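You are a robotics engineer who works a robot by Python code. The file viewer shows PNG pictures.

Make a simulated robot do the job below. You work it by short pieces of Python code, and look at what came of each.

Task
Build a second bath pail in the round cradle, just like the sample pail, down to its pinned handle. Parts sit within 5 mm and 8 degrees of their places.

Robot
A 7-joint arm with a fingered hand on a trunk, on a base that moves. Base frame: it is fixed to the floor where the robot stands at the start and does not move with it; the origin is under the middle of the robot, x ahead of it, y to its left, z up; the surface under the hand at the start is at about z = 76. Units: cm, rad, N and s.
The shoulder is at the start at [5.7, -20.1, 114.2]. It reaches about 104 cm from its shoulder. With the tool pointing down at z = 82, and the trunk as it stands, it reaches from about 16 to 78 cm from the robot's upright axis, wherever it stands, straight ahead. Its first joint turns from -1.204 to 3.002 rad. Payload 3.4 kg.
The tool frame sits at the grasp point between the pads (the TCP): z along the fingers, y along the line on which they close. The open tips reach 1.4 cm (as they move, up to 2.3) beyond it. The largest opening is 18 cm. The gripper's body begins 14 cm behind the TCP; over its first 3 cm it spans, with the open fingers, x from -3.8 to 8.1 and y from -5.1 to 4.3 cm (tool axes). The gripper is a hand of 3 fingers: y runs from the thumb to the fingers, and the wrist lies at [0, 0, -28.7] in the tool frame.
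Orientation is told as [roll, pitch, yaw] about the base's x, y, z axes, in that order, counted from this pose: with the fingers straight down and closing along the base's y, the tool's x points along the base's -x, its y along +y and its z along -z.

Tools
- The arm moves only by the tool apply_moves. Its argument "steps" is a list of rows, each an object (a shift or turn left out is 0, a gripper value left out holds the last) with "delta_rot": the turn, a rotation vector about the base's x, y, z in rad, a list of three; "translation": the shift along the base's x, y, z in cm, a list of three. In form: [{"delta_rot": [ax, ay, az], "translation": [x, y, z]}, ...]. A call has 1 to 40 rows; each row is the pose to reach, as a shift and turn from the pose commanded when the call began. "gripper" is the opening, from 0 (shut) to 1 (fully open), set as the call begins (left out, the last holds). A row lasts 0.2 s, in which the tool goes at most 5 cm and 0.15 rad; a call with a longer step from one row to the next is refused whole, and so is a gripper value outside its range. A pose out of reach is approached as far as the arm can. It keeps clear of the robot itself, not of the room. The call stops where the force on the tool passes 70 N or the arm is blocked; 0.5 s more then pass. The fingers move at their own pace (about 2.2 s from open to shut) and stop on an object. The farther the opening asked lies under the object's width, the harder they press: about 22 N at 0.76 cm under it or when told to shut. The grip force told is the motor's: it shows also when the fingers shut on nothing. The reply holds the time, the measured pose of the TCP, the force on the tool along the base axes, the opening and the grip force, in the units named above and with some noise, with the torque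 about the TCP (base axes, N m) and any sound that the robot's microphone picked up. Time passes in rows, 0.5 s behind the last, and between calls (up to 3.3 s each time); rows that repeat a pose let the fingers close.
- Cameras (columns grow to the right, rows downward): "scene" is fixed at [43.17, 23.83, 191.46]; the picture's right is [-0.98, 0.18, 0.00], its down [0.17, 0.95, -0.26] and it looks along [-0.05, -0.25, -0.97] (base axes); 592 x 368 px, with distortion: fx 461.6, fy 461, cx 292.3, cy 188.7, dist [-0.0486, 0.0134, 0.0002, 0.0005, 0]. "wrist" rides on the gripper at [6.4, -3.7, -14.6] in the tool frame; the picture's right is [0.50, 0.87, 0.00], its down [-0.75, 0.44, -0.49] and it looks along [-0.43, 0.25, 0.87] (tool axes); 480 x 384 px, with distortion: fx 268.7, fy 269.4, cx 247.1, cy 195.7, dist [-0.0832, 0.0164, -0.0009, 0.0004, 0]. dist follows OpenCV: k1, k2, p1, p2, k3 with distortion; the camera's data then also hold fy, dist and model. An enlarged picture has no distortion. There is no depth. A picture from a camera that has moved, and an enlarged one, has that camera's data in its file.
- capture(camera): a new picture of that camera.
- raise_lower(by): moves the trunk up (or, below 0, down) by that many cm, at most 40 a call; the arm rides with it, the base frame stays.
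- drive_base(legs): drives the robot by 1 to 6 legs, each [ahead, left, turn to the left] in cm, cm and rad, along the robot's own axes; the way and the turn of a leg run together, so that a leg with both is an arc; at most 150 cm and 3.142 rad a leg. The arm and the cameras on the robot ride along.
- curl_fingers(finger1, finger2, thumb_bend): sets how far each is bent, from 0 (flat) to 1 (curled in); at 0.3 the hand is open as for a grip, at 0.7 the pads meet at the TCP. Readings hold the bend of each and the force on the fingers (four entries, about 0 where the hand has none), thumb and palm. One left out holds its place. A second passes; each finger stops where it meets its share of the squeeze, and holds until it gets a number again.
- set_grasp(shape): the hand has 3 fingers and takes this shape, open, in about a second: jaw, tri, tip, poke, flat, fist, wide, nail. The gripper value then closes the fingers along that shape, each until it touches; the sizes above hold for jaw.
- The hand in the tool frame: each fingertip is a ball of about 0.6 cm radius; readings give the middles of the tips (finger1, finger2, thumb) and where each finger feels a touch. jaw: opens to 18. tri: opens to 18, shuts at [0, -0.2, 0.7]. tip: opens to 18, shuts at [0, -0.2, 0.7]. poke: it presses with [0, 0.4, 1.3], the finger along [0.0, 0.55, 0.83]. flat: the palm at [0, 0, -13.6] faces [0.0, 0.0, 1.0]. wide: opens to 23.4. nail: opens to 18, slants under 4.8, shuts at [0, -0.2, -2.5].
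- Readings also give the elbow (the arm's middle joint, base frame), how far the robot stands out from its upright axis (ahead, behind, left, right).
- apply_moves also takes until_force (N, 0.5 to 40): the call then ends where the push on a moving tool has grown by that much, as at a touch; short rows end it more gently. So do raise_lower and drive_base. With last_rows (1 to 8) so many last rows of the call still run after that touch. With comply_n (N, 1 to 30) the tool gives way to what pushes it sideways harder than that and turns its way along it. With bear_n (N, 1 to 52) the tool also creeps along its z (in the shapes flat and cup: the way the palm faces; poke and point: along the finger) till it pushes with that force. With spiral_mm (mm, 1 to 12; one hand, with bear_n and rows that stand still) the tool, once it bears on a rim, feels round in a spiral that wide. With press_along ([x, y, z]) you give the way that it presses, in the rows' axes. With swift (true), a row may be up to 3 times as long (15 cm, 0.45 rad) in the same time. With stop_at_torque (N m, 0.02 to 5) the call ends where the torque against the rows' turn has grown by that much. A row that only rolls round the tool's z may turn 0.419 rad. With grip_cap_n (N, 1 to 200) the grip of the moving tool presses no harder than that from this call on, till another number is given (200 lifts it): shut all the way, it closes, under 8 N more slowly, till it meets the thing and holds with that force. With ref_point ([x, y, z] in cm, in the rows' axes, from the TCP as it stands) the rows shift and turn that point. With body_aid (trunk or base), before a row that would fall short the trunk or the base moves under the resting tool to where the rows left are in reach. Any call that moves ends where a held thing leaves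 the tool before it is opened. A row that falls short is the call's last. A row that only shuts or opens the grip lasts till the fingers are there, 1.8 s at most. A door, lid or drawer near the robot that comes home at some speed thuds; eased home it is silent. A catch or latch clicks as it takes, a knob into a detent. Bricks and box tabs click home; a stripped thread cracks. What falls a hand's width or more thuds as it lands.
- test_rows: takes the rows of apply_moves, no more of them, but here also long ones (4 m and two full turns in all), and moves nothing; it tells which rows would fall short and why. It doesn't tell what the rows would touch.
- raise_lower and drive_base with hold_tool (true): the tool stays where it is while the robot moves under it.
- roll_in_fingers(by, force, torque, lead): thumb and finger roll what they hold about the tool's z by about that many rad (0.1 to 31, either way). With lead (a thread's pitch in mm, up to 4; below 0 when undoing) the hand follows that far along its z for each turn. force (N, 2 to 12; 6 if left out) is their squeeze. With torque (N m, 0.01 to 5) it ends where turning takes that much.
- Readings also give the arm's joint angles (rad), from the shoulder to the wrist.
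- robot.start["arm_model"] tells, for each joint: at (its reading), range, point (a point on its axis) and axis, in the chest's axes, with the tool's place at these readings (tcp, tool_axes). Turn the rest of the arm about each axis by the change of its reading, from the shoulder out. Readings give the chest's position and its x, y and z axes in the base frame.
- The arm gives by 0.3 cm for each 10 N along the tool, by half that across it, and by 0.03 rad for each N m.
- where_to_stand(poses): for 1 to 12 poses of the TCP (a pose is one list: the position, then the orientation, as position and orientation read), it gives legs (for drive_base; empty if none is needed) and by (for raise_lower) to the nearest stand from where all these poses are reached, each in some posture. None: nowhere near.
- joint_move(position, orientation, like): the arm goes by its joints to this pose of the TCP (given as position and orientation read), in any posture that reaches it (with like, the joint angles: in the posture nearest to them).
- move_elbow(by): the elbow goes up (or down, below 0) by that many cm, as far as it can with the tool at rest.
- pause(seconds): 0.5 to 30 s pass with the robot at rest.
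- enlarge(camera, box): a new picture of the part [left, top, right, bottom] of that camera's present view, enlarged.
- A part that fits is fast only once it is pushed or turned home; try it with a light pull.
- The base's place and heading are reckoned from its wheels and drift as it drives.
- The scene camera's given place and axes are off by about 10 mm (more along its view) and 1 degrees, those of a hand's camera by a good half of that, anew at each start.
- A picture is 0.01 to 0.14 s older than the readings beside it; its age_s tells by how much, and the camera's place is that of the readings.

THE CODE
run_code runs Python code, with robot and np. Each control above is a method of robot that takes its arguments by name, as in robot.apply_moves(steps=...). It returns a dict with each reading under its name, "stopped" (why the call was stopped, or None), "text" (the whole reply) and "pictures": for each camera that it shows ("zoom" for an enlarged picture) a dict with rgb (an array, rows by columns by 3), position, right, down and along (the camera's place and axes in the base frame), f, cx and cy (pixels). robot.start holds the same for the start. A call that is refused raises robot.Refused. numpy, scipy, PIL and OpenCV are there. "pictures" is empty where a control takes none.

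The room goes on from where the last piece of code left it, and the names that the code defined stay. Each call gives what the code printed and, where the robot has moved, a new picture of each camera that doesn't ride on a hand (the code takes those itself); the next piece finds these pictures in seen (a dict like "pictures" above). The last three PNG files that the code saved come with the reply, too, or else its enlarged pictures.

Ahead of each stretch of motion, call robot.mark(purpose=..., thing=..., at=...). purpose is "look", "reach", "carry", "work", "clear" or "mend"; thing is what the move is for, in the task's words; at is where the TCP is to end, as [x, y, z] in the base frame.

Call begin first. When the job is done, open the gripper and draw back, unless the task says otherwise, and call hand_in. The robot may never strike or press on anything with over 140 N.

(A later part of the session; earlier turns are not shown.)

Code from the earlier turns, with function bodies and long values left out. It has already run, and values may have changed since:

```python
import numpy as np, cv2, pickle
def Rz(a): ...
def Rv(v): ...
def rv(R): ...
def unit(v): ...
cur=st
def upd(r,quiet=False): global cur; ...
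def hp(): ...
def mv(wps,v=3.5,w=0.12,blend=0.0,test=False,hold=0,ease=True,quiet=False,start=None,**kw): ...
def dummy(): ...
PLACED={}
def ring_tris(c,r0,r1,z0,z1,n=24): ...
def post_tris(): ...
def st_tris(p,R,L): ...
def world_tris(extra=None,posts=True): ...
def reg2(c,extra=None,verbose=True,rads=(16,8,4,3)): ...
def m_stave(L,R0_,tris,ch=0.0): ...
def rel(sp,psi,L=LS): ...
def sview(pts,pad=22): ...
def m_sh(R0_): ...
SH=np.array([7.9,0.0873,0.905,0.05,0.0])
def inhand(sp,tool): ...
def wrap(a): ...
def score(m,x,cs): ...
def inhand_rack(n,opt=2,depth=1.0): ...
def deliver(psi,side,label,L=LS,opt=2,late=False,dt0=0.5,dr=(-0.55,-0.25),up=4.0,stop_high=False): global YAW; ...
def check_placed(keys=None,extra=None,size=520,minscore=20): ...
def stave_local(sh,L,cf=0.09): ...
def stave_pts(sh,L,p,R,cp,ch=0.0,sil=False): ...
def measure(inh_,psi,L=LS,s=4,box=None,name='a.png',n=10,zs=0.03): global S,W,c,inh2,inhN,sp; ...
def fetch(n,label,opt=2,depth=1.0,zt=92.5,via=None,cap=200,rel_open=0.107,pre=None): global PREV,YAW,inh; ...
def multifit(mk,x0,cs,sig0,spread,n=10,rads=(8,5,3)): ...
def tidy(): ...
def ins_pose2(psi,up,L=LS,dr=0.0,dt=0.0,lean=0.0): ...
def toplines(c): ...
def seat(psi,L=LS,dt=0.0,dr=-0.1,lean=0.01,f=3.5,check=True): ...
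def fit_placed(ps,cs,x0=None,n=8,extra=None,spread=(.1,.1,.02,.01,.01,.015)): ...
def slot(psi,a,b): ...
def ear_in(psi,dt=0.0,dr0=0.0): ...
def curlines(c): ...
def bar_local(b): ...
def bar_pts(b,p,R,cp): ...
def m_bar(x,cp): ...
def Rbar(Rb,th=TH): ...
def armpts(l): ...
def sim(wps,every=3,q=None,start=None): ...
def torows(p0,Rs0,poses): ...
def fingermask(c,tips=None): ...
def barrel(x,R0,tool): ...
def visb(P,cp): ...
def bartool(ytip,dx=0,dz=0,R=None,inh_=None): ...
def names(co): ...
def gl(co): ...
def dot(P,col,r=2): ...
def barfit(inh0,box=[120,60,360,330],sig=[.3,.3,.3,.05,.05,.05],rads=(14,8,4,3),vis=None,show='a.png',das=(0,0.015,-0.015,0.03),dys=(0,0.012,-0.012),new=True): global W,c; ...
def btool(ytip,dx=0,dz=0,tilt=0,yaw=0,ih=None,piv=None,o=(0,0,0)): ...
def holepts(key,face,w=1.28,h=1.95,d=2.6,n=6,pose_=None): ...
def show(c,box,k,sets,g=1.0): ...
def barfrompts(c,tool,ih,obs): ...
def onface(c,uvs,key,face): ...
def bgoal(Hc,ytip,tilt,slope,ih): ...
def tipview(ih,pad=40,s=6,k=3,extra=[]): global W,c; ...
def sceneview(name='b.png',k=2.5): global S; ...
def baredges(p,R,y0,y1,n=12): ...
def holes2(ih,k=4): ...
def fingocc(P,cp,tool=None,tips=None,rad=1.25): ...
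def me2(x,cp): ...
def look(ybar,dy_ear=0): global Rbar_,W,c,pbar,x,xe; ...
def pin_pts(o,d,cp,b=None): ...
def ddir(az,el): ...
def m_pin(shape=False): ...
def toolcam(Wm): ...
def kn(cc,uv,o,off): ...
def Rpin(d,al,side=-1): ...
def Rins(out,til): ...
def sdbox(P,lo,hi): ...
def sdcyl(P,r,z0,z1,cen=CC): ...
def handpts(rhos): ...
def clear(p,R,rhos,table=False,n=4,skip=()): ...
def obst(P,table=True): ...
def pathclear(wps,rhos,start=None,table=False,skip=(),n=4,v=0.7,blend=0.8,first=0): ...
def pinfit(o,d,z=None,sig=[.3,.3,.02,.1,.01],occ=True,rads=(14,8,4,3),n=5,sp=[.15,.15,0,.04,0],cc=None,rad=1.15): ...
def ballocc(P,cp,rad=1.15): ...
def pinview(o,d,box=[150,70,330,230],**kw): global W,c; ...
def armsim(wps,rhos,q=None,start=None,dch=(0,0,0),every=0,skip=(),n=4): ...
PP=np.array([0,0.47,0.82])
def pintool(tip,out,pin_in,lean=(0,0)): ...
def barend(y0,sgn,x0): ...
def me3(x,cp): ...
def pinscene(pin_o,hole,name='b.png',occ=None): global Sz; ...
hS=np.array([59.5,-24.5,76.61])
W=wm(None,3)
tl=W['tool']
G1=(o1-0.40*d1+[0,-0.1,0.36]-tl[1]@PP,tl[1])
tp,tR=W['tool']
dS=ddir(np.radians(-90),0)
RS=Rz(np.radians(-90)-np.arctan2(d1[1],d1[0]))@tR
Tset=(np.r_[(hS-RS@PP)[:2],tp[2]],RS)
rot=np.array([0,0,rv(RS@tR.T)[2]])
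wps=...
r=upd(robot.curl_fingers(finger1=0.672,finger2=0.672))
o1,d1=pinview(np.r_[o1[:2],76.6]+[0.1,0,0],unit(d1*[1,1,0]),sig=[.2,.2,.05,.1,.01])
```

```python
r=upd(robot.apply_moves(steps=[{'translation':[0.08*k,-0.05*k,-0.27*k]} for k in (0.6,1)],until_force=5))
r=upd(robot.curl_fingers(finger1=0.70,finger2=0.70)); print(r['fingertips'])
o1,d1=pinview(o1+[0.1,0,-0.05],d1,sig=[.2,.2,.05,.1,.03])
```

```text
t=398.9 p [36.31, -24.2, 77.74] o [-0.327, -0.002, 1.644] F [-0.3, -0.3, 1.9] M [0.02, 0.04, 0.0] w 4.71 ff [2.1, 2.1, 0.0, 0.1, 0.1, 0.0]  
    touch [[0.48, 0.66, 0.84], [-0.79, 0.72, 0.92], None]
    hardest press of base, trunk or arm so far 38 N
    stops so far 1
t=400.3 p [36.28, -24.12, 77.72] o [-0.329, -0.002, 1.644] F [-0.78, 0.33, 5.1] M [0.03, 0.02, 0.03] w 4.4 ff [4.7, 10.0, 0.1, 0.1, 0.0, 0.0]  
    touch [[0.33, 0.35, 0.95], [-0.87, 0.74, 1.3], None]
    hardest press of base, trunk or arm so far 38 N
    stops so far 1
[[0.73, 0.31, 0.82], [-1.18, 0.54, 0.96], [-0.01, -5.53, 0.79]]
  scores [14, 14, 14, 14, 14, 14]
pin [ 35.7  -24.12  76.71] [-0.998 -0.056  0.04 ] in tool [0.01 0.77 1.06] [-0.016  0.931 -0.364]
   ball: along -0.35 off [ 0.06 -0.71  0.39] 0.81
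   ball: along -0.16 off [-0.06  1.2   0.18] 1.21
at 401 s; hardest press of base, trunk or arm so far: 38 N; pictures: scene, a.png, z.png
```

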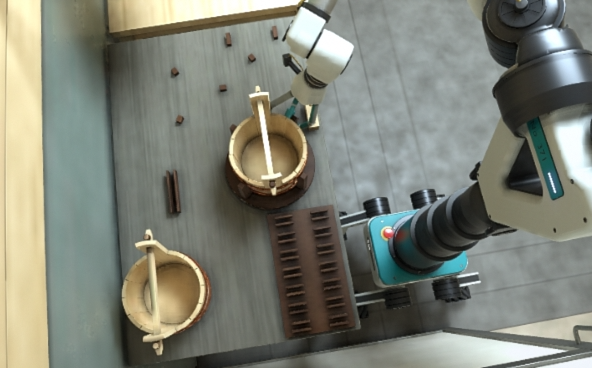

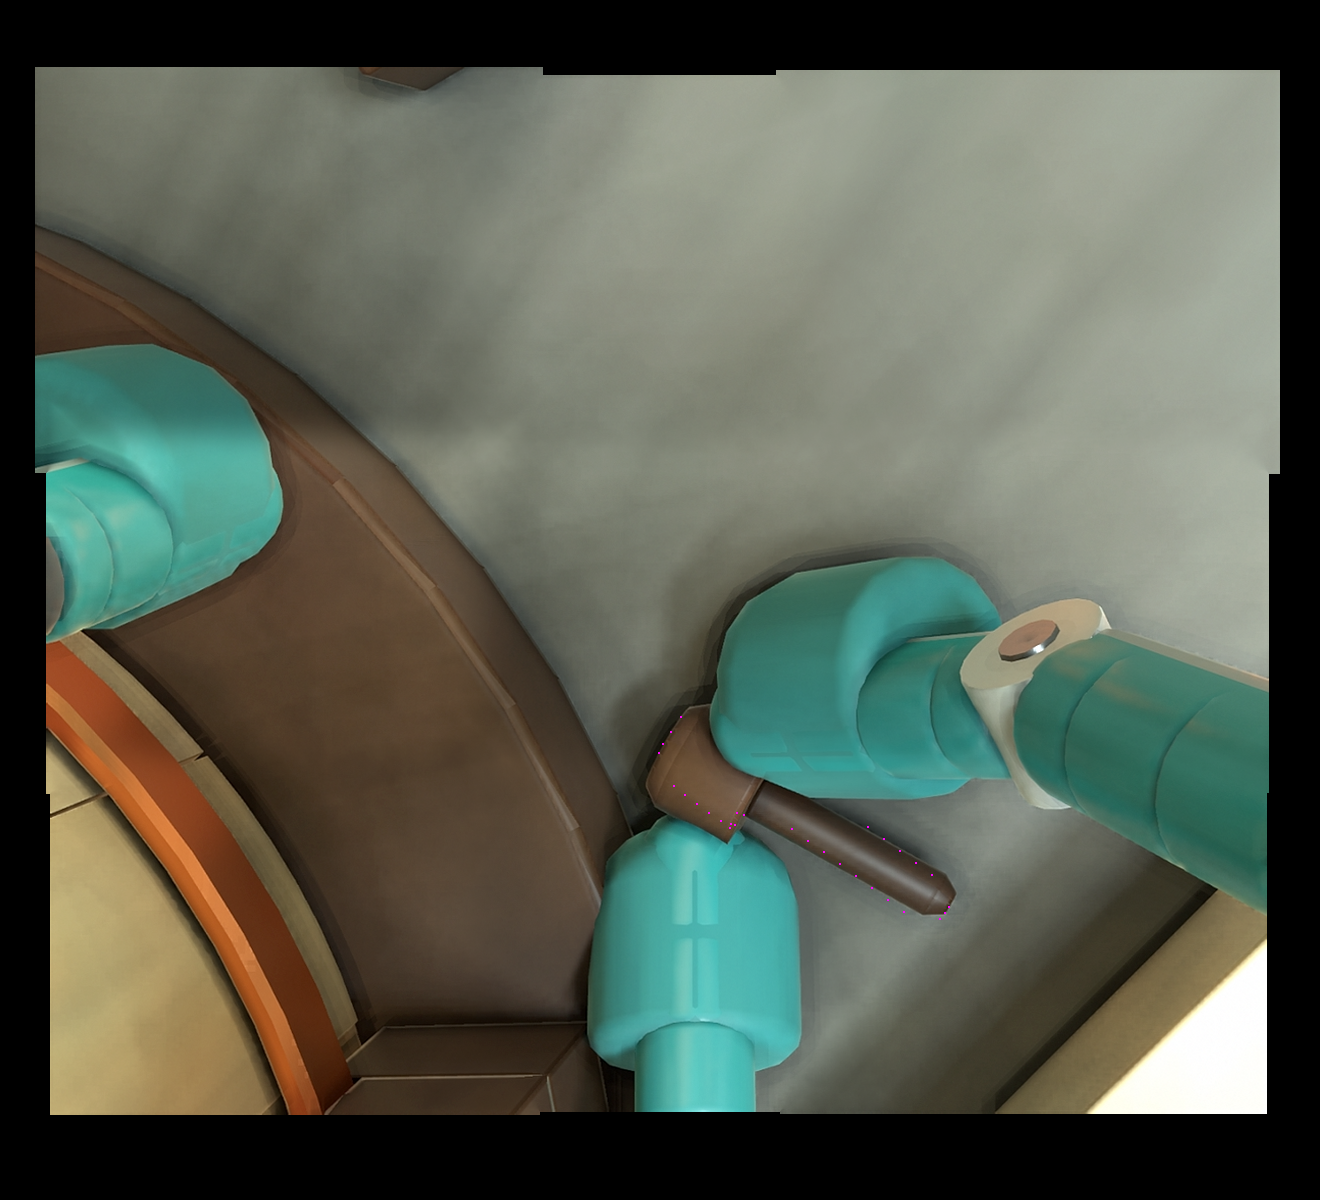

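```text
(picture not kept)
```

```python
robot.mark(purpose='carry',thing='second pin, to open table for a tilted grip',at=[float(v) for v in Tset[0]])
r=upd(robot.apply_moves(steps=[{'translation':t} for t in ([0,0,0.35],[-0.1,-0.3,0.9],[-0.2,-0.7,1.4])])); print(r['fingertips'])
tp,tR=hp(); o1,d1=pinview(tp+tR@np.array([-0.1,0.75,1.05]),tR@unit(np.array([0.05,0.94,-0.33])),sig=[.15,.15,.15,.15,.15],sp=[.1,.1,.05,.05,.05],n=8); tp,tR=W['tool']; pin_in=((o1-tp)@tR,d1@tR)
```

```text
t=401.6 p [36.19, -24.93, 79.04] o [-0.329, 0.0, 1.644] F [-0.7, -0.3, 0.6] M [0.01, 0.0, 0.01] w 4.47 ff [2.9, 2.9, 0.0, 0.0, 0.0, 0.0]  
    touch [[0.07, 0.5, 0.92], [-1.18, 0.78, 1.07], None]
    hardest press of base, trunk or arm so far 38 N
    stops so far 1
[[0.52, 0.42, 0.8], [-1.49, 0.59, 0.92], [-0.01, -5.53, 0.79]]
  scores [13, 13, 13, 12, 12, 12]
pin [ 35.61 -24.64  77.83] [-0.992 -0.066 -0.11 ] in tool [-0.06  0.75  0.81] [-0.005  0.976 -0.22 ]
   ball: along -0.32 off [ 0.03 -0.58  0.08] 0.59
   ball: along -0.18 off [-0.09  1.42 -0.07] 1.43
at 402 s; hardest press of base, trunk or arm so far: 38 N; pictures: scene, a.png, z.png
```

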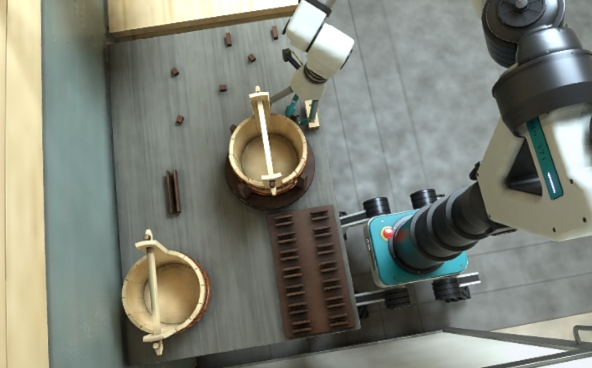

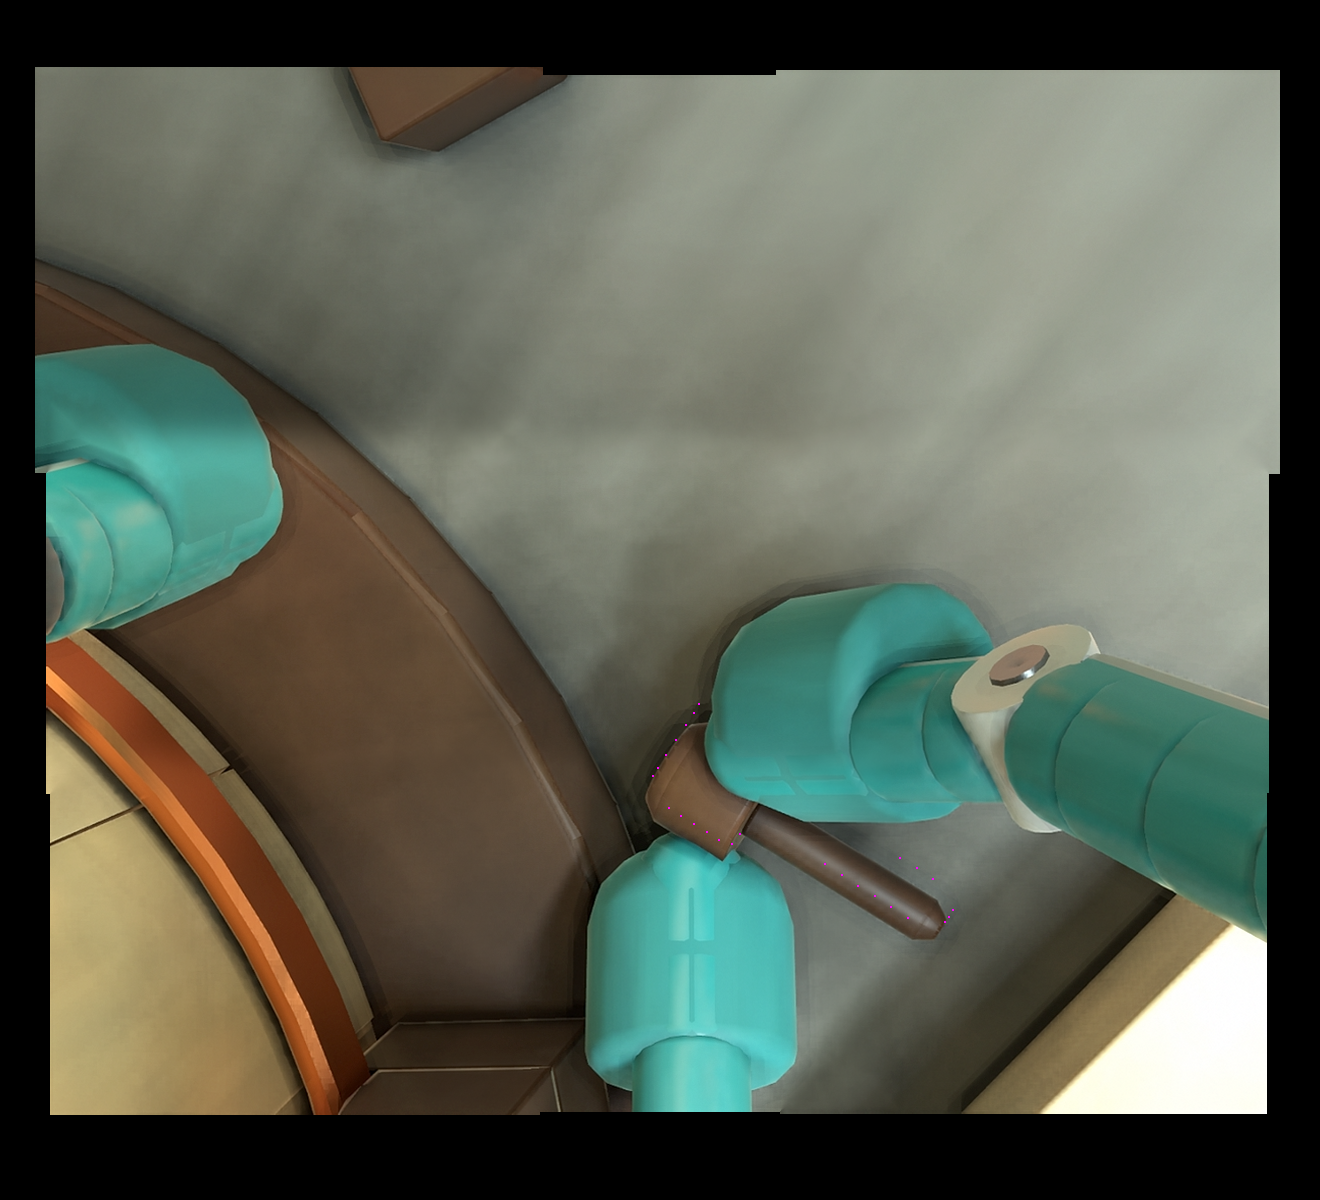

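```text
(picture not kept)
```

```python
xx,mm=pinfit(tp+tR@np.array([-0.45,0.85,1.2]),tR@unit(np.array([0.05,0.94,-0.33])),sig=[.12,.12,.12,.1,.1],sp=[.1,.1,.05,.05,.05],n=8); o1=xx[:3]; d1=ddir(xx[3],xx[4]); pin_in=((o1-tp)@tR,d1@tR); print(pin_in,d1)
RS=Rz(np.radians(-90)-np.arctan2(d1[1],d1[0]))@tR; rot=np.array([0,0,rv(RS@tR.T)[2]])
Tset=(hS+[0,-0.45,0]-RS@pin_in[0],RS)
wps=[(np.array([37,-31,82.]),Rv(0.08*rot)@tR),(np.array([42,-35,83.]),Rv(0.3*rot)@tR),(np.array([51,-34.5,83.]),Rv(0.65*rot)@tR),(np.array([59,-27,82.]),RS),(Tset[0]+[0,0,2.2],RS),(Tset[0]+[0,0,0.6],RS)]
armsim(wps,(1.3,1.3,5.5),n=6)
if mv(wps,v=3,w=0.14,blend=0.8,test=True):
    r=mv(wps,v=3,w=0.14,blend=0.8,hold=1); print(r['fingertips'],r['elbow'])
    tp,tR=hp(); o1,d1=pinview(tp+tR@pin_in[0],tR@pin_in[1],sig=[.12,.12,.12,.1,.1],sp=[.1,.1,.05,.05,.05],n=8); print(W['tool'][0]-wps[-1][0])
```

```text
scores [23, 23, 23, 23, 23, 23]
(array([-0.402,  0.856,  1.053]), array([ 0.06 ,  0.944, -0.325])) [-0.991 -0.13   0.   ]
   [(1.67, 'small', 'f0', 19), (2.0, 'block', 'f1', 0), (2.43, 'post2', 'f1', 0), (2.45, 'ear1', 'f2', 0), (2.77, 'base', 'f1', 0), (3.09, 'hoop', 'f2', 0)] | ymin(x>14) -50 q6max 1.15 err 0.0 el [ 27. -38. 119.] q [ 1.2  0.9 -1.6  0.9 -1.2  1.1 -1.6]
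15 every row is in reach
t=405.3 p [60.09, -24.81, 78.61] o [-0.331, 0.004, 3.081] F [-0.2, 0.3, -0.5] M [-0.02, 0.01, 0.0] w 4.47 ff [2.7, 3.0, 0.0, 0.1, 0.0, 0.0]  
    touch [[0.0, 0.45, 0.91], [-1.13, 0.69, 1.12], None]
    hardest press of base, trunk or arm so far 38 N
    stops so far 1
[[0.37, 0.41, 0.68], [-1.49, 0.59, 0.92], [-0.01, -5.53, 0.79]] [26.4, -38.97, 119.65]
  scores [15, 15, 15, 15, 15, 15]
pin [ 59.25 -25.04  77.27] [ 0.024 -0.999  0.021] in tool [-0.44  0.93  1.18] [ 0.083  0.936 -0.343]
   ball: along -0.25 off [0.83 0.03 0.65] 1.06
   ball: along -0.32 off [-1.03 -0.02  0.37] 1.09
[-0.214 -0.057  0.21 ]
at 407 s; hardest press of base, trunk or arm so far: 38 N; pictures: scene, a.png, z.png
```

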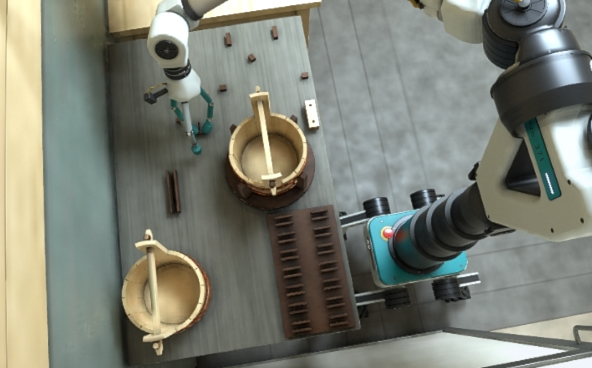

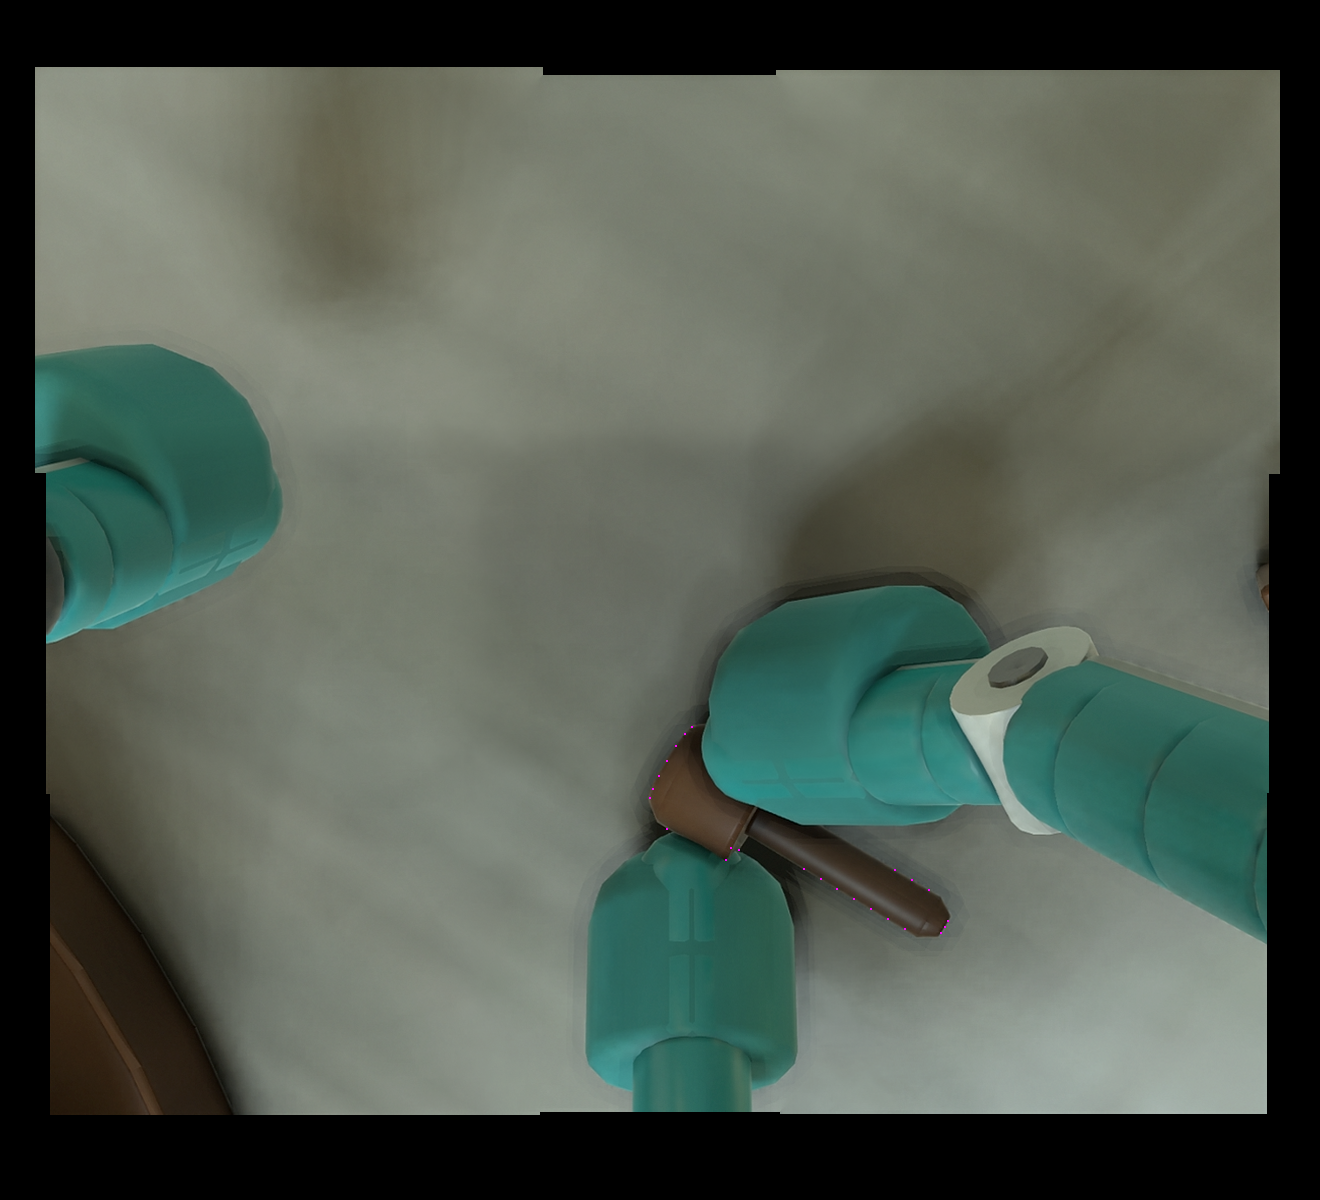

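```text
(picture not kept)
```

```python
r=upd(robot.apply_moves(steps=[{'translation':[0,0,-k]} for k in (0.3,0.58,0.76)],until_force=2.5))
r=upd(robot.curl_fingers(finger1=0.657,finger2=0.657)); print(r['fingertips'])
o1,d1=pinview(np.r_[o1[:2],76.6],unit(d1*[1,1,0]),sig=[.3,.3,.1,.1,.02],sp=[.15,.15,.05,.03,0],n=8)
```

```text
t=407.8 p [59.97, -24.76, 77.94] o [-0.331, 0.004, 3.081] F [0.1, -0.4, 3.2] M [0.02, 0.0, 0.03] w 4.44 ff [3.9, 4.4, 0.0, 0.1, 0.0, 0.1]  
    touch [[0.06, 0.55, 0.87], [-1.23, 0.81, 1.25], None]
    hardest press of base, trunk or arm so far 38 N
    stops so far 1
t=409.2 p [59.9, -24.76, 77.82] o [-0.331, 0.004, 3.081] F [0.12, 0.19, 1.16] M [0.02, 0.01, 0.01] w 5.13 ff [0.0, 0.0, 0.0, 0.1, 0.0, 0.0]  
    hardest press of base, trunk or arm so far 38 N
    stops so far 1
[[1.53, 0.87, 0.64], [-1.46, 0.86, 0.71], [-0.01, -5.53, 0.79]]
  scores [33, 33, 33, 33, 33, 33]
pin [ 59.44 -25.18  76.59] [ 0.117 -0.993 -0.008] in tool [-0.19  0.98  0.91] [ 0.175  0.934 -0.312]
   ball: along 0.28 off [1.68 0.2  0.3 ] 1.72
   ball: along -0.28 off [-1.23 -0.15  0.22] 1.26
at 409 s; hardest press of base, trunk or arm so far: 38 N; pictures: scene, a.png, z.png
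```

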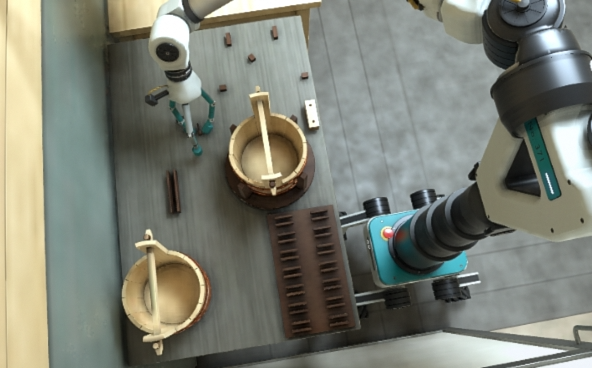

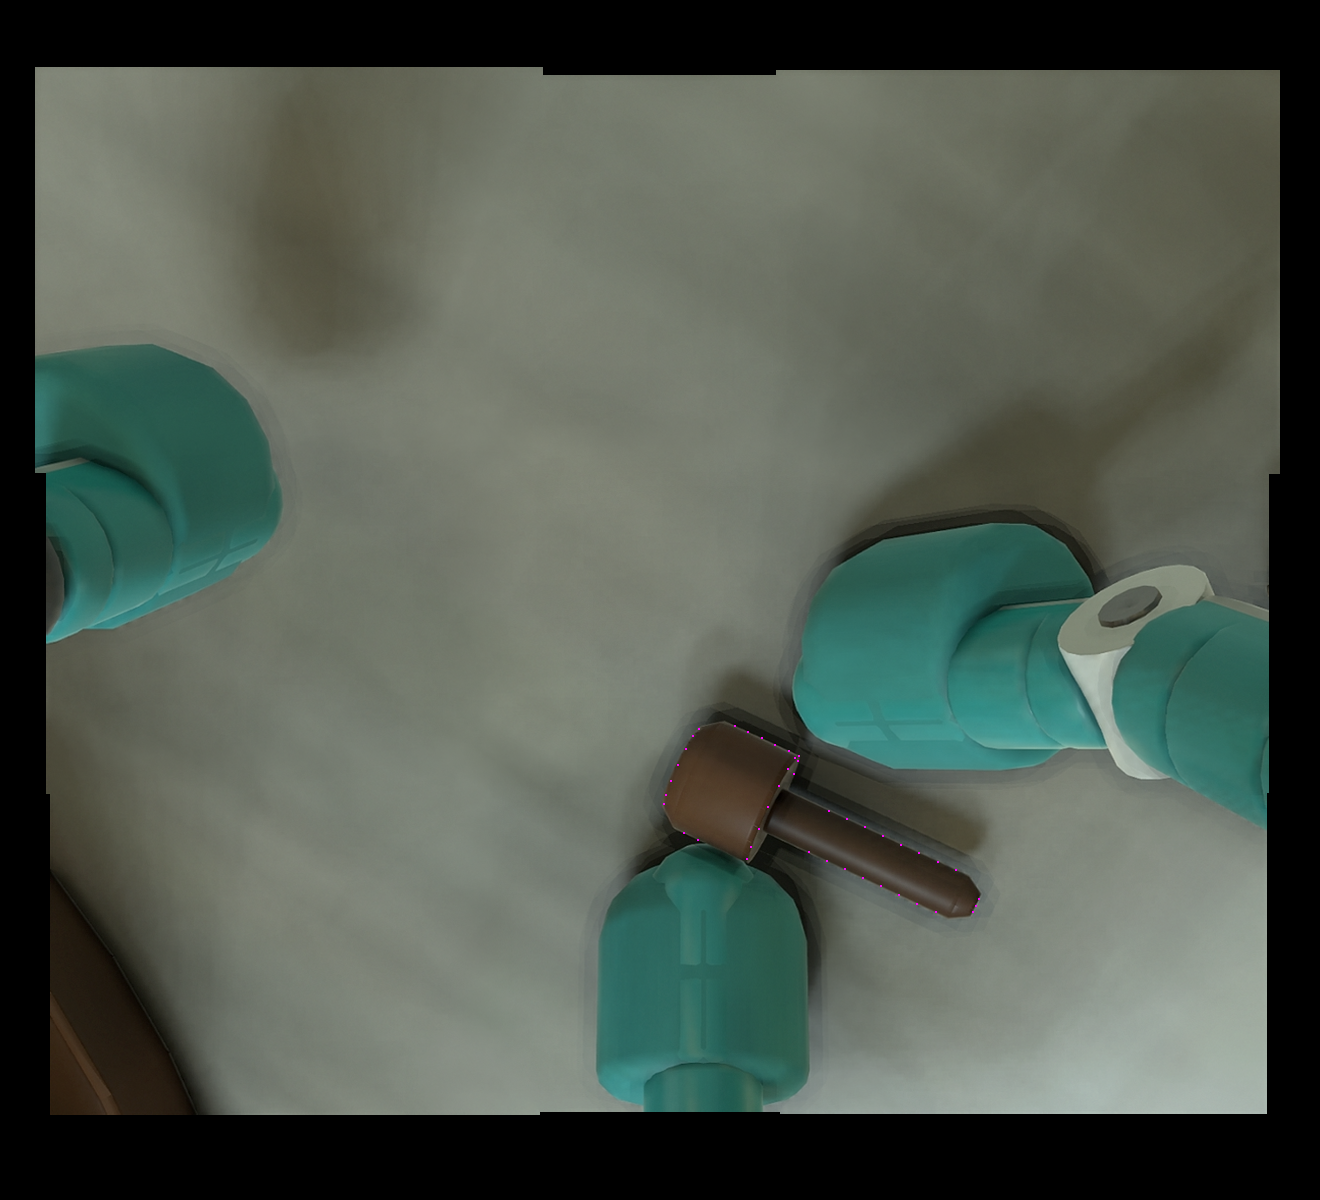

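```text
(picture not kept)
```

```python
d1=unit(d1*[1,1,0]); RP=Rpin(d1,0.785); hc1=o1-0.45*d1; tl=W['tool']
azS=np.arctan2(d1[1],d1[0]); Rmid=lambda da,al:Rpin(ddir(azS+da,0),al)
wps=[(tl[0]+[0,0,2.6],tl[1]),(hc1+[0,0,4.4],Rmid(2.1,0.15)),(hc1+[0,0,4.4],Rmid(1.0,0.25)),(hc1+[0,0,2.6]-RP@PP,RP),(hc1+[0,0,1.1]-RP@PP,RP)]
armsim(wps,(1.7,1.7,5.5),n=6); print(pathclear(wps,(1.7,1.7,5.5),table=True,n=2,first=3))
if mv(wps,v=2,w=0.145,blend=0.7,test=True):
    robot.mark(purpose='reach',thing='second pin, tilted grip',at=[float(v) for v in hc1+[0,0,0.25]-RP@PP])
    r=mv(wps,v=2,w=0.145,blend=0.7,start=tl); print(r['elbow'],r['joint angles'])
    r=upd(robot.curl_fingers(finger1=0.672,finger2=0.672)); print(r['fingertips'])
    o1,d1=pinview(o1,d1,sig=[.3,.3,.1,.1,.02],sp=[.2,.2,.05,.03,0],n=8); print(W['tool'][0]-wps[-1][0])
```

```text
[(0.6, 'post3', 'f0', 28), (1.02, 'pail', 'cam', 33), (1.26, 'hoop', 'f0', 30), (2.39, 'small', 'f0', 0), (2.74, 'base', 'f0', 33), (2.97, 'stand', 'f1', 33)] | ymin(x>14) -42 q6max 1.61 err 0.0 el [ 36. -26. 119.] q [ 1.3  0.5 -1.8  1.2 -2.3  1.6  2.3]
[(0.6, 'post3', 'f0', 70, [59.4, -24.6, 80.4]), (0.91, 'table', 'f0', 83, [59.4, -24.5, 78.6])]
25 every row is in reach
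t=414.9 p [59.56, -24.77, 78.71] o [-0.781, 0.0, 0.12] F [-0.2, -0.7, 0.1] M [-0.01, 0.03, 0.0] w 5.13 ff [0.0, 0.1, 0.1, 0.1, 0.1, 0.0]  
    hardest press of base, trunk or arm so far 38 N
    stops so far 1
[36.57, -25.35, 119.75] [1.325, 0.487, -1.897, 1.161, -2.238, 1.585, 2.335]
t=415.7 p [59.62, -24.68, 78.74] o [-0.78, 0.003, 0.113] F [-0.22, -0.19, -0.25] M [-0.02, -0.02, -0.04] w 4.81 ff [0.0, 0.0, 0.1, 0.1, 0.0, 0.1]  
    hardest press of base, trunk or arm so far 38 N
    stops so far 1
[[1.02, 0.74, 0.73], [-1.14, 0.71, 0.72], [-0.01, -5.53, 0.79]]
  scores [19, 19, 19, 19, 19, 19]
pin [ 59.42 -25.13  76.63] [ 0.121 -0.993  0.007] in tool [0.2  0.99 1.81] [-0.008 -0.715  0.699]
   ball: along -0.59 off [-0.81 -0.09  0.95] 1.25
   ball: along -0.55 off [1.33 0.17 0.97] 1.66
[ 0.188 -0.046  0.001]
at 416 s; hardest press of base, trunk or arm so far: 38 N; pictures: scene, a.png, z.png
```

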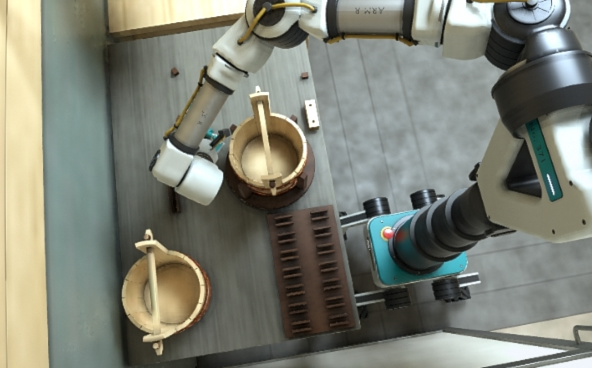

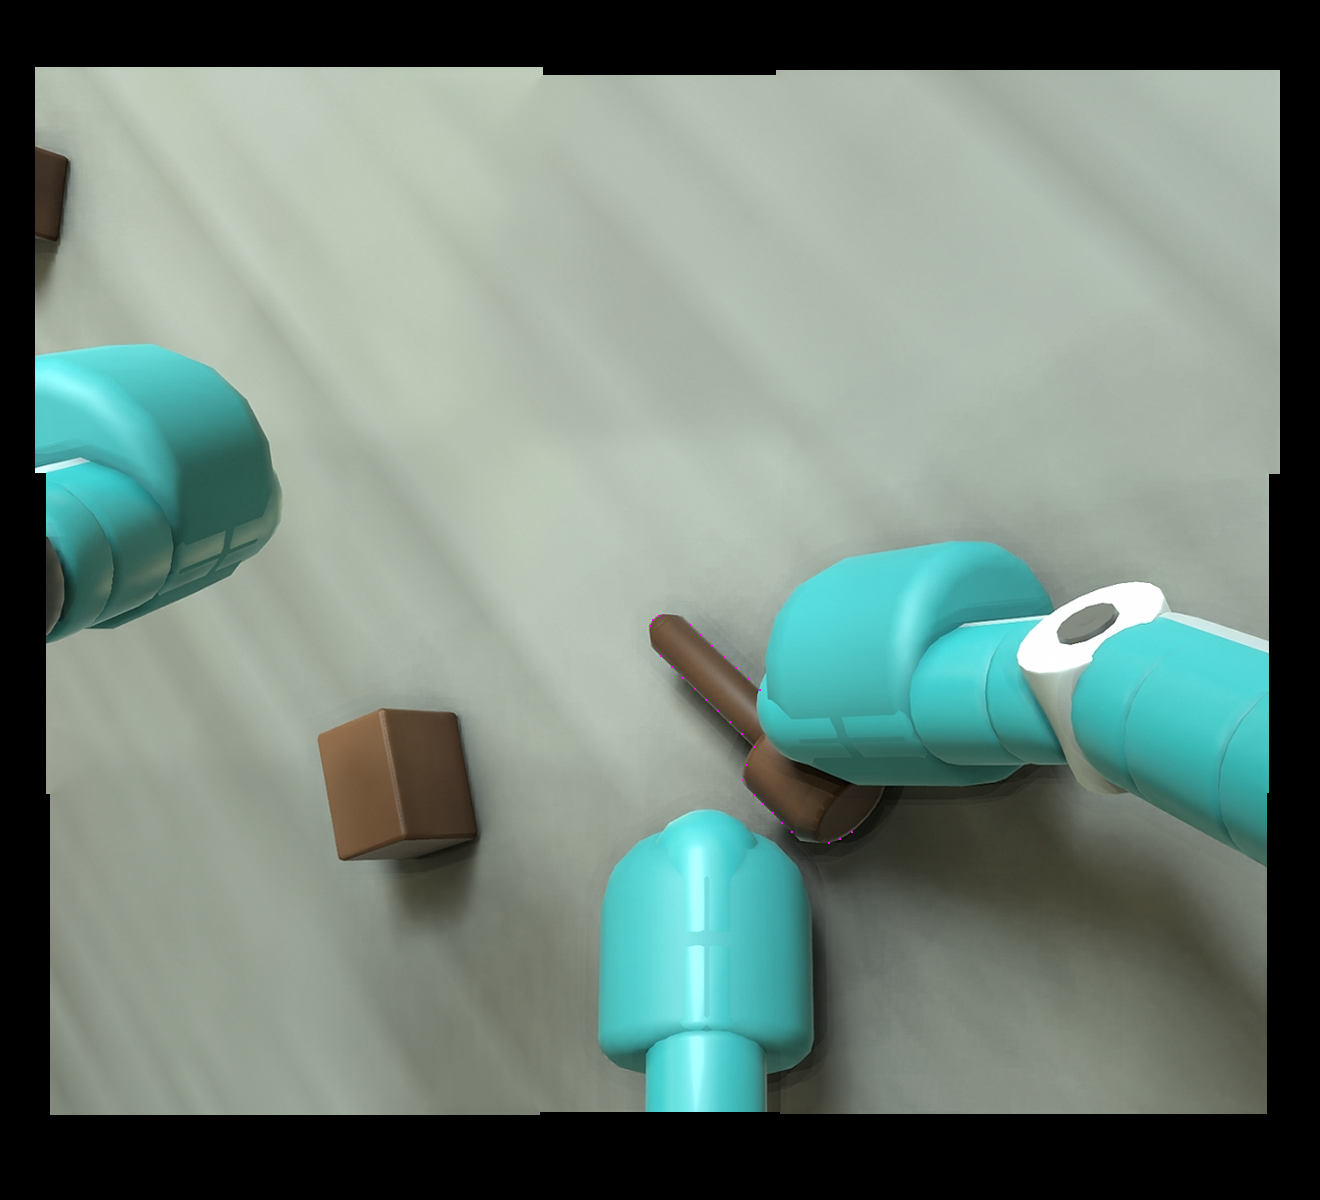

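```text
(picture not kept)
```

```python
d1=unit(d1*[1,1,0]); hc1=o1-0.45*d1; tipm=np.array(cur['fingertips'])[:2].mean(0)
for dy in (0,-0.08,-0.15):
    R_=Rpin(Rz(dy)@d1,0.785); print(dy,clear(hc1+[0,0,0.2]-R_@tipm,R_,(1.35,1.35,5.5),n=5))
S=sview([[33,-24,89],[60,-2,89],[43,-25,99],[43,2,99]],10); S=reg2(S) or S; sets=[]
for key in PLACED:
    p_,R_,L=PLACED[key]; Pl=np.array(stave_local(SH,L)[0]); sets.append((p_+Pl[Pl[:,2]>-0.05]@R_.T,'blue'))
show(S,[60,0,520,S['rgb'].shape[0]],2.6,sets).save('b.png'); dummy()
```

```text
0 [(0.34, 'pail', 'cam'), (1.4, 'hoop', 'palm'), (2.21, 'post3', 'f0'), (2.38, 'base', 'f0'), (2.97, 'stand', 'f1')]
-0.08 [(0.5, 'pail', 'cam'), (2.25, 'hoop', 'palm'), (2.48, 'base', 'f0'), (2.83, 'stand', 'f1'), (2.84, 'post3', 'f0')]
-0.15 [(0.71, 'pail', 'cam'), (2.53, 'hoop', 'cam'), (2.61, 'base', 'f0'), (2.85, 'stand', 'f1'), (3.38, 'post3', 'f0')]
reg n 160 med 0.39 shift [-0.015  0.025 -0.002] [-0. -0.  0.]
at 416 s; hardest press of base, trunk or arm so far: 38 N; pictures: b.png, z.png
```

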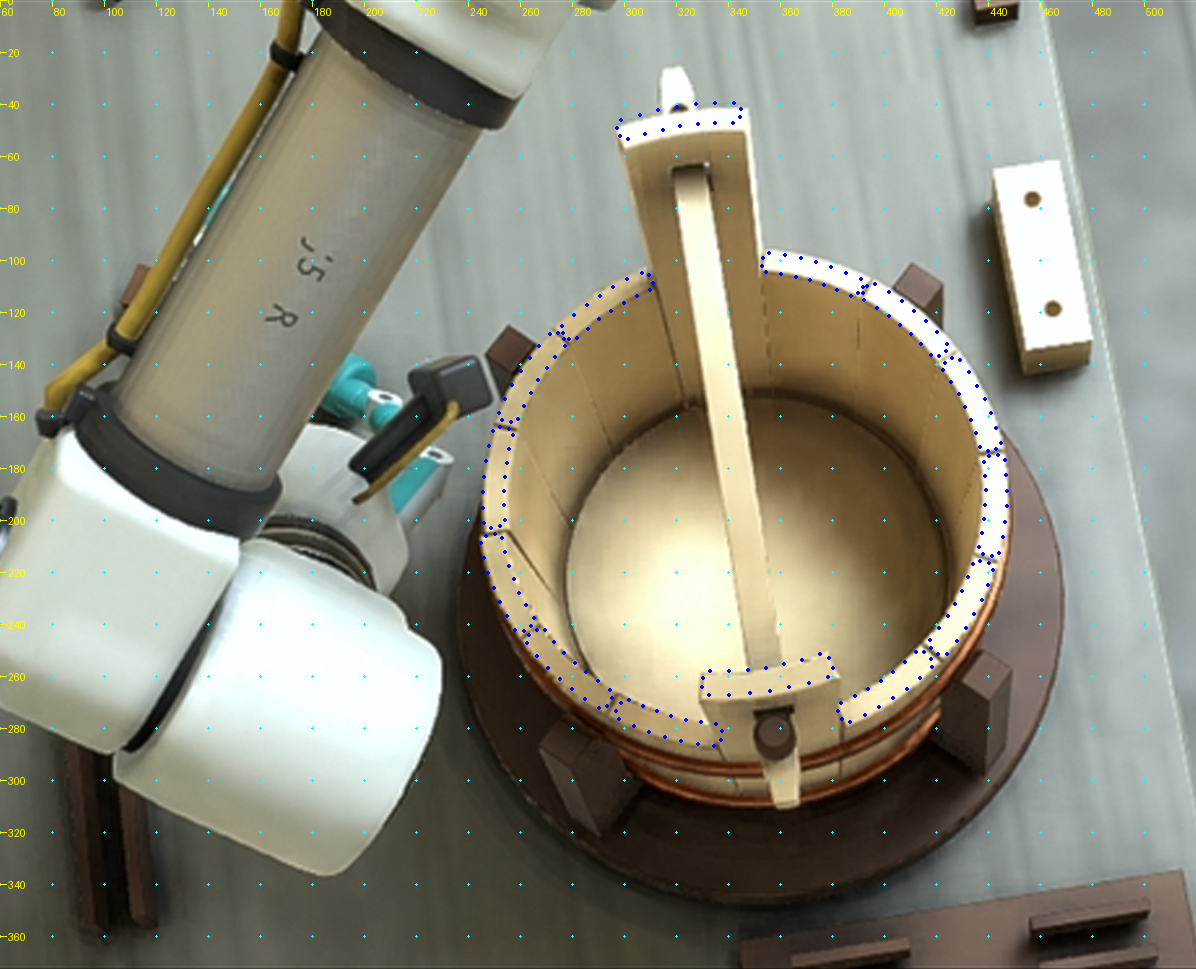

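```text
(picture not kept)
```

```python
tl=W['tool']; R_=Rpin(Rz(-0.06)@d1,0.785); Tg=(o1-0.5*d1+[0,0,0.17]-R_@tipm,R_)
ps=[(Tg[0]+[0,0,k],R_) for k in (0.7,0.4,0.15,0)]
r=upd(robot.apply_moves(steps=torows(*tl,ps),until_force=2.5))
o1,d1=pinview(o1,Rz(-0.03)@d1,sig=[.2,.2,.1,.1,.02],sp=[.1,.1,.05,.03,0]); print(cur['fingertips'])
```

```text
t=416.8 p [59.39, -24.75, 78.04] o [-0.789, 0.004, 0.068] F [-0.1, -0.1, 1.1] M [-0.01, 0.04, 0.03] w 4.76 ff [0.7, 0.2, 0.0, 0.1, 0.0, 0.0]  
    touch [[0.61, 0.8, 0.89], None, None]
    hardest press of base, trunk or arm so far 38 N
    stops so far 1
  scores [23, 23, 23, 23, 23, 23]
pin [ 59.18 -25.2   76.67] [ 0.136 -0.991  0.004] in tool [0.08 0.6  1.27] [-0.068 -0.706  0.705]
   ball: along -0.47 off [-1.09 -0.15  0.39] 1.17
   ball: along -0.38 off [1.24 0.17 0.3 ] 1.29
[[1.22, 0.61, 0.72], [-1.14, 0.71, 0.72], [-0.01, -5.53, 0.79]]
at 417 s; hardest press of base, trunk or arm so far: 38 N; pictures: scene, a.png, z.png
```

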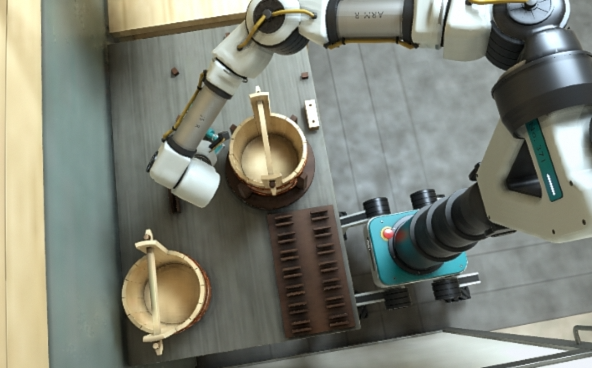

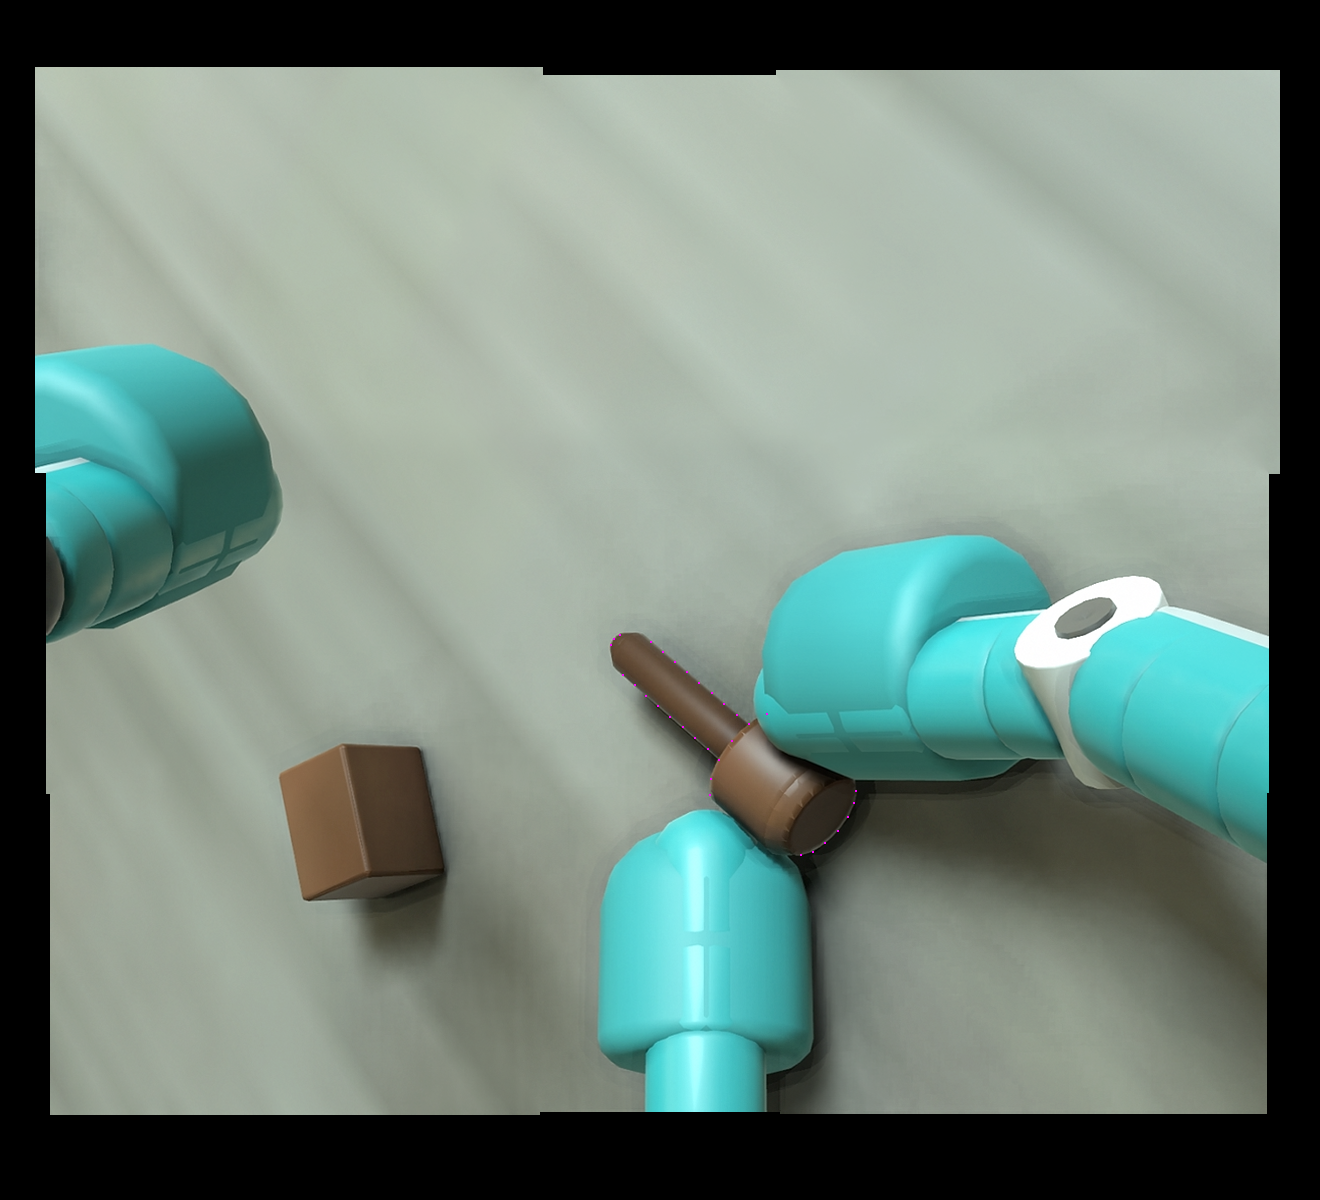

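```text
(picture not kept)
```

```python
r=upd(robot.apply_moves(steps=[{'translation':[0,0,-0.14]}],until_force=4))
r=upd(robot.curl_fingers(finger1=0.705,finger2=0.705)); print(r['fingertips'])
o1,d1=pinview(o1,d1,sig=[.15,.15,.1,.1,.05],sp=[.1,.1,.05,.03,0.02],n=8); tp,tR=W['tool']; pin_in=((o1-tp)@tR,d1@tR)
HOLE1=np.array([42.66,-23.33,96.7]); Th=pintool(HOLE1+[0,-0.15,1.4],[0,-1,0],pin_in); print(Th)
tl=W['tool']; rot=rv(Th[1]@tl[1].T)
wps=[(tl[0]+[0.8,-0.8,4],tl[1]),(np.array([58,-29,92.]),Rv(0.3*rot)@tl[1]),(np.array([50,-30,101.]),Rv(0.75*rot)@tl[1]),(Th[0]+[0.5,-2.5,1.8],Th[1]),(Th[0]+[0,-0.5,0.8],Th[1]),Th]
armsim(wps,(1.3,1.3,5.5),n=6); mv(wps,v=3,w=0.14,blend=0.8,test=True); sim(wps,3)
```

```text
t=417.7 p [59.46, -24.82, 77.82] o [-0.789, 0.004, 0.068] F [0.4, 0.6, 0.5] M [-0.01, -0.04, 0.0] w 4.85 ff [0.7, 0.8, 0.1, 0.0, 0.0, 0.0]  
    touch [[0.61, 0.75, 0.78], [-0.78, 0.67, 0.81], None]
    hardest press of base, trunk or arm so far 38 N
    stops so far 1
t=419.1 p [59.31, -24.82, 77.88] o [-0.789, 0.004, 0.068] F [0.05, 0.12, 0.7] M [0.0, 0.01, -0.01] w 4.55 ff [5.3, 4.7, 0.0, 0.0, 0.1, 0.0]  
    touch [[0.56, 0.48, 1.02], [-0.62, 0.49, 0.94], None]
    hardest press of base, trunk or arm so far 38 N
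    stops so far 1
[[0.95, 0.39, 0.98], [-1.04, 0.4, 1.03], [-0.01, -5.53, 0.79]]
  scores [16, 16, 15, 15, 15, 15]
pin [ 59.28 -25.19  76.77] [ 0.086 -0.993  0.085] in tool [0.09 0.38 1.07] [-0.017 -0.761  0.648]
   ball: along -0.08 off [-0.85 -0.07  0.07] 0.86
   ball: along -0.02 off [1.13 0.1  0.01] 1.13
(array([ 42.761, -24.542, 100.908]), array([[-1.   ,  0.013, -0.012],
       [-0.001,  0.648,  0.761],
       [ 0.017,  0.761, -0.648]]))
   [(1.68, 'bar', 'f2', 20), (1.73, 'ear1', 'f1', 20), (2.31, 'pail', 'cam', 0), (2.73, 'hoop', 'f0', 0), (2.73, 'post3', 'f0', 2), (3.48, 'small', 'f1', 0)] | ymin(x>14) -53 q6max 1.62 err 0.0 el [  8. -48. 128.] q [ 1.2  1.5 -1.6  1.5 -0.7  1.3  1.3]
16 every row is in reach
0 [ 60. -25.  80.] el [ 37. -25. 120.] j5 [ 46. -21. 115.] fe [ 63.  -8. 103.] q [ 1.3  0.5 -1.9  1.1 -2.2  1.6  2.3] 0.0
3 [ 59. -28.  89.] el [ 31. -36. 126.] j5 [ 42. -32. 123.] fe [ 62. -20. 117.] q [ 1.5  0.8 -1.7  1.4 -2.   1.5  2.1] 0.0
6 [ 55. -29.  95.] el [ 23. -43. 128.] j5 [ 35. -42. 127.] fe [ 57. -34. 124.] q [ 1.5  1.1 -1.6  1.4 -1.6  1.5  1.9] 0.0
9 [ 51. -30. 100.] el [ 16. -46. 128.] j5 [ 28. -48. 127.] fe [ 51. -46. 124.] q [ 1.4  1.3 -1.5  1.4 -1.2  1.5  1.6] 0.0
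12 [ 45. -28. 102.] el [ 10. -48. 128.] j5 [ 20. -52. 125.] fe [ 44. -52. 118.] q [ 1.3  1.5 -1.5  1.4 -0.8  1.4  1.4] 0.0
14 [ 43. -25. 101.] el [  8. -48. 128.] j5 [ 19. -51. 124.] fe [ 41. -51. 115.] q [ 1.2  1.5 -1.6  1.5 -0.7  1.3  1.3] 0.0
at 419 s; hardest press of base, trunk or arm so far: 38 N; pictures: scene, a.png, z.png
```

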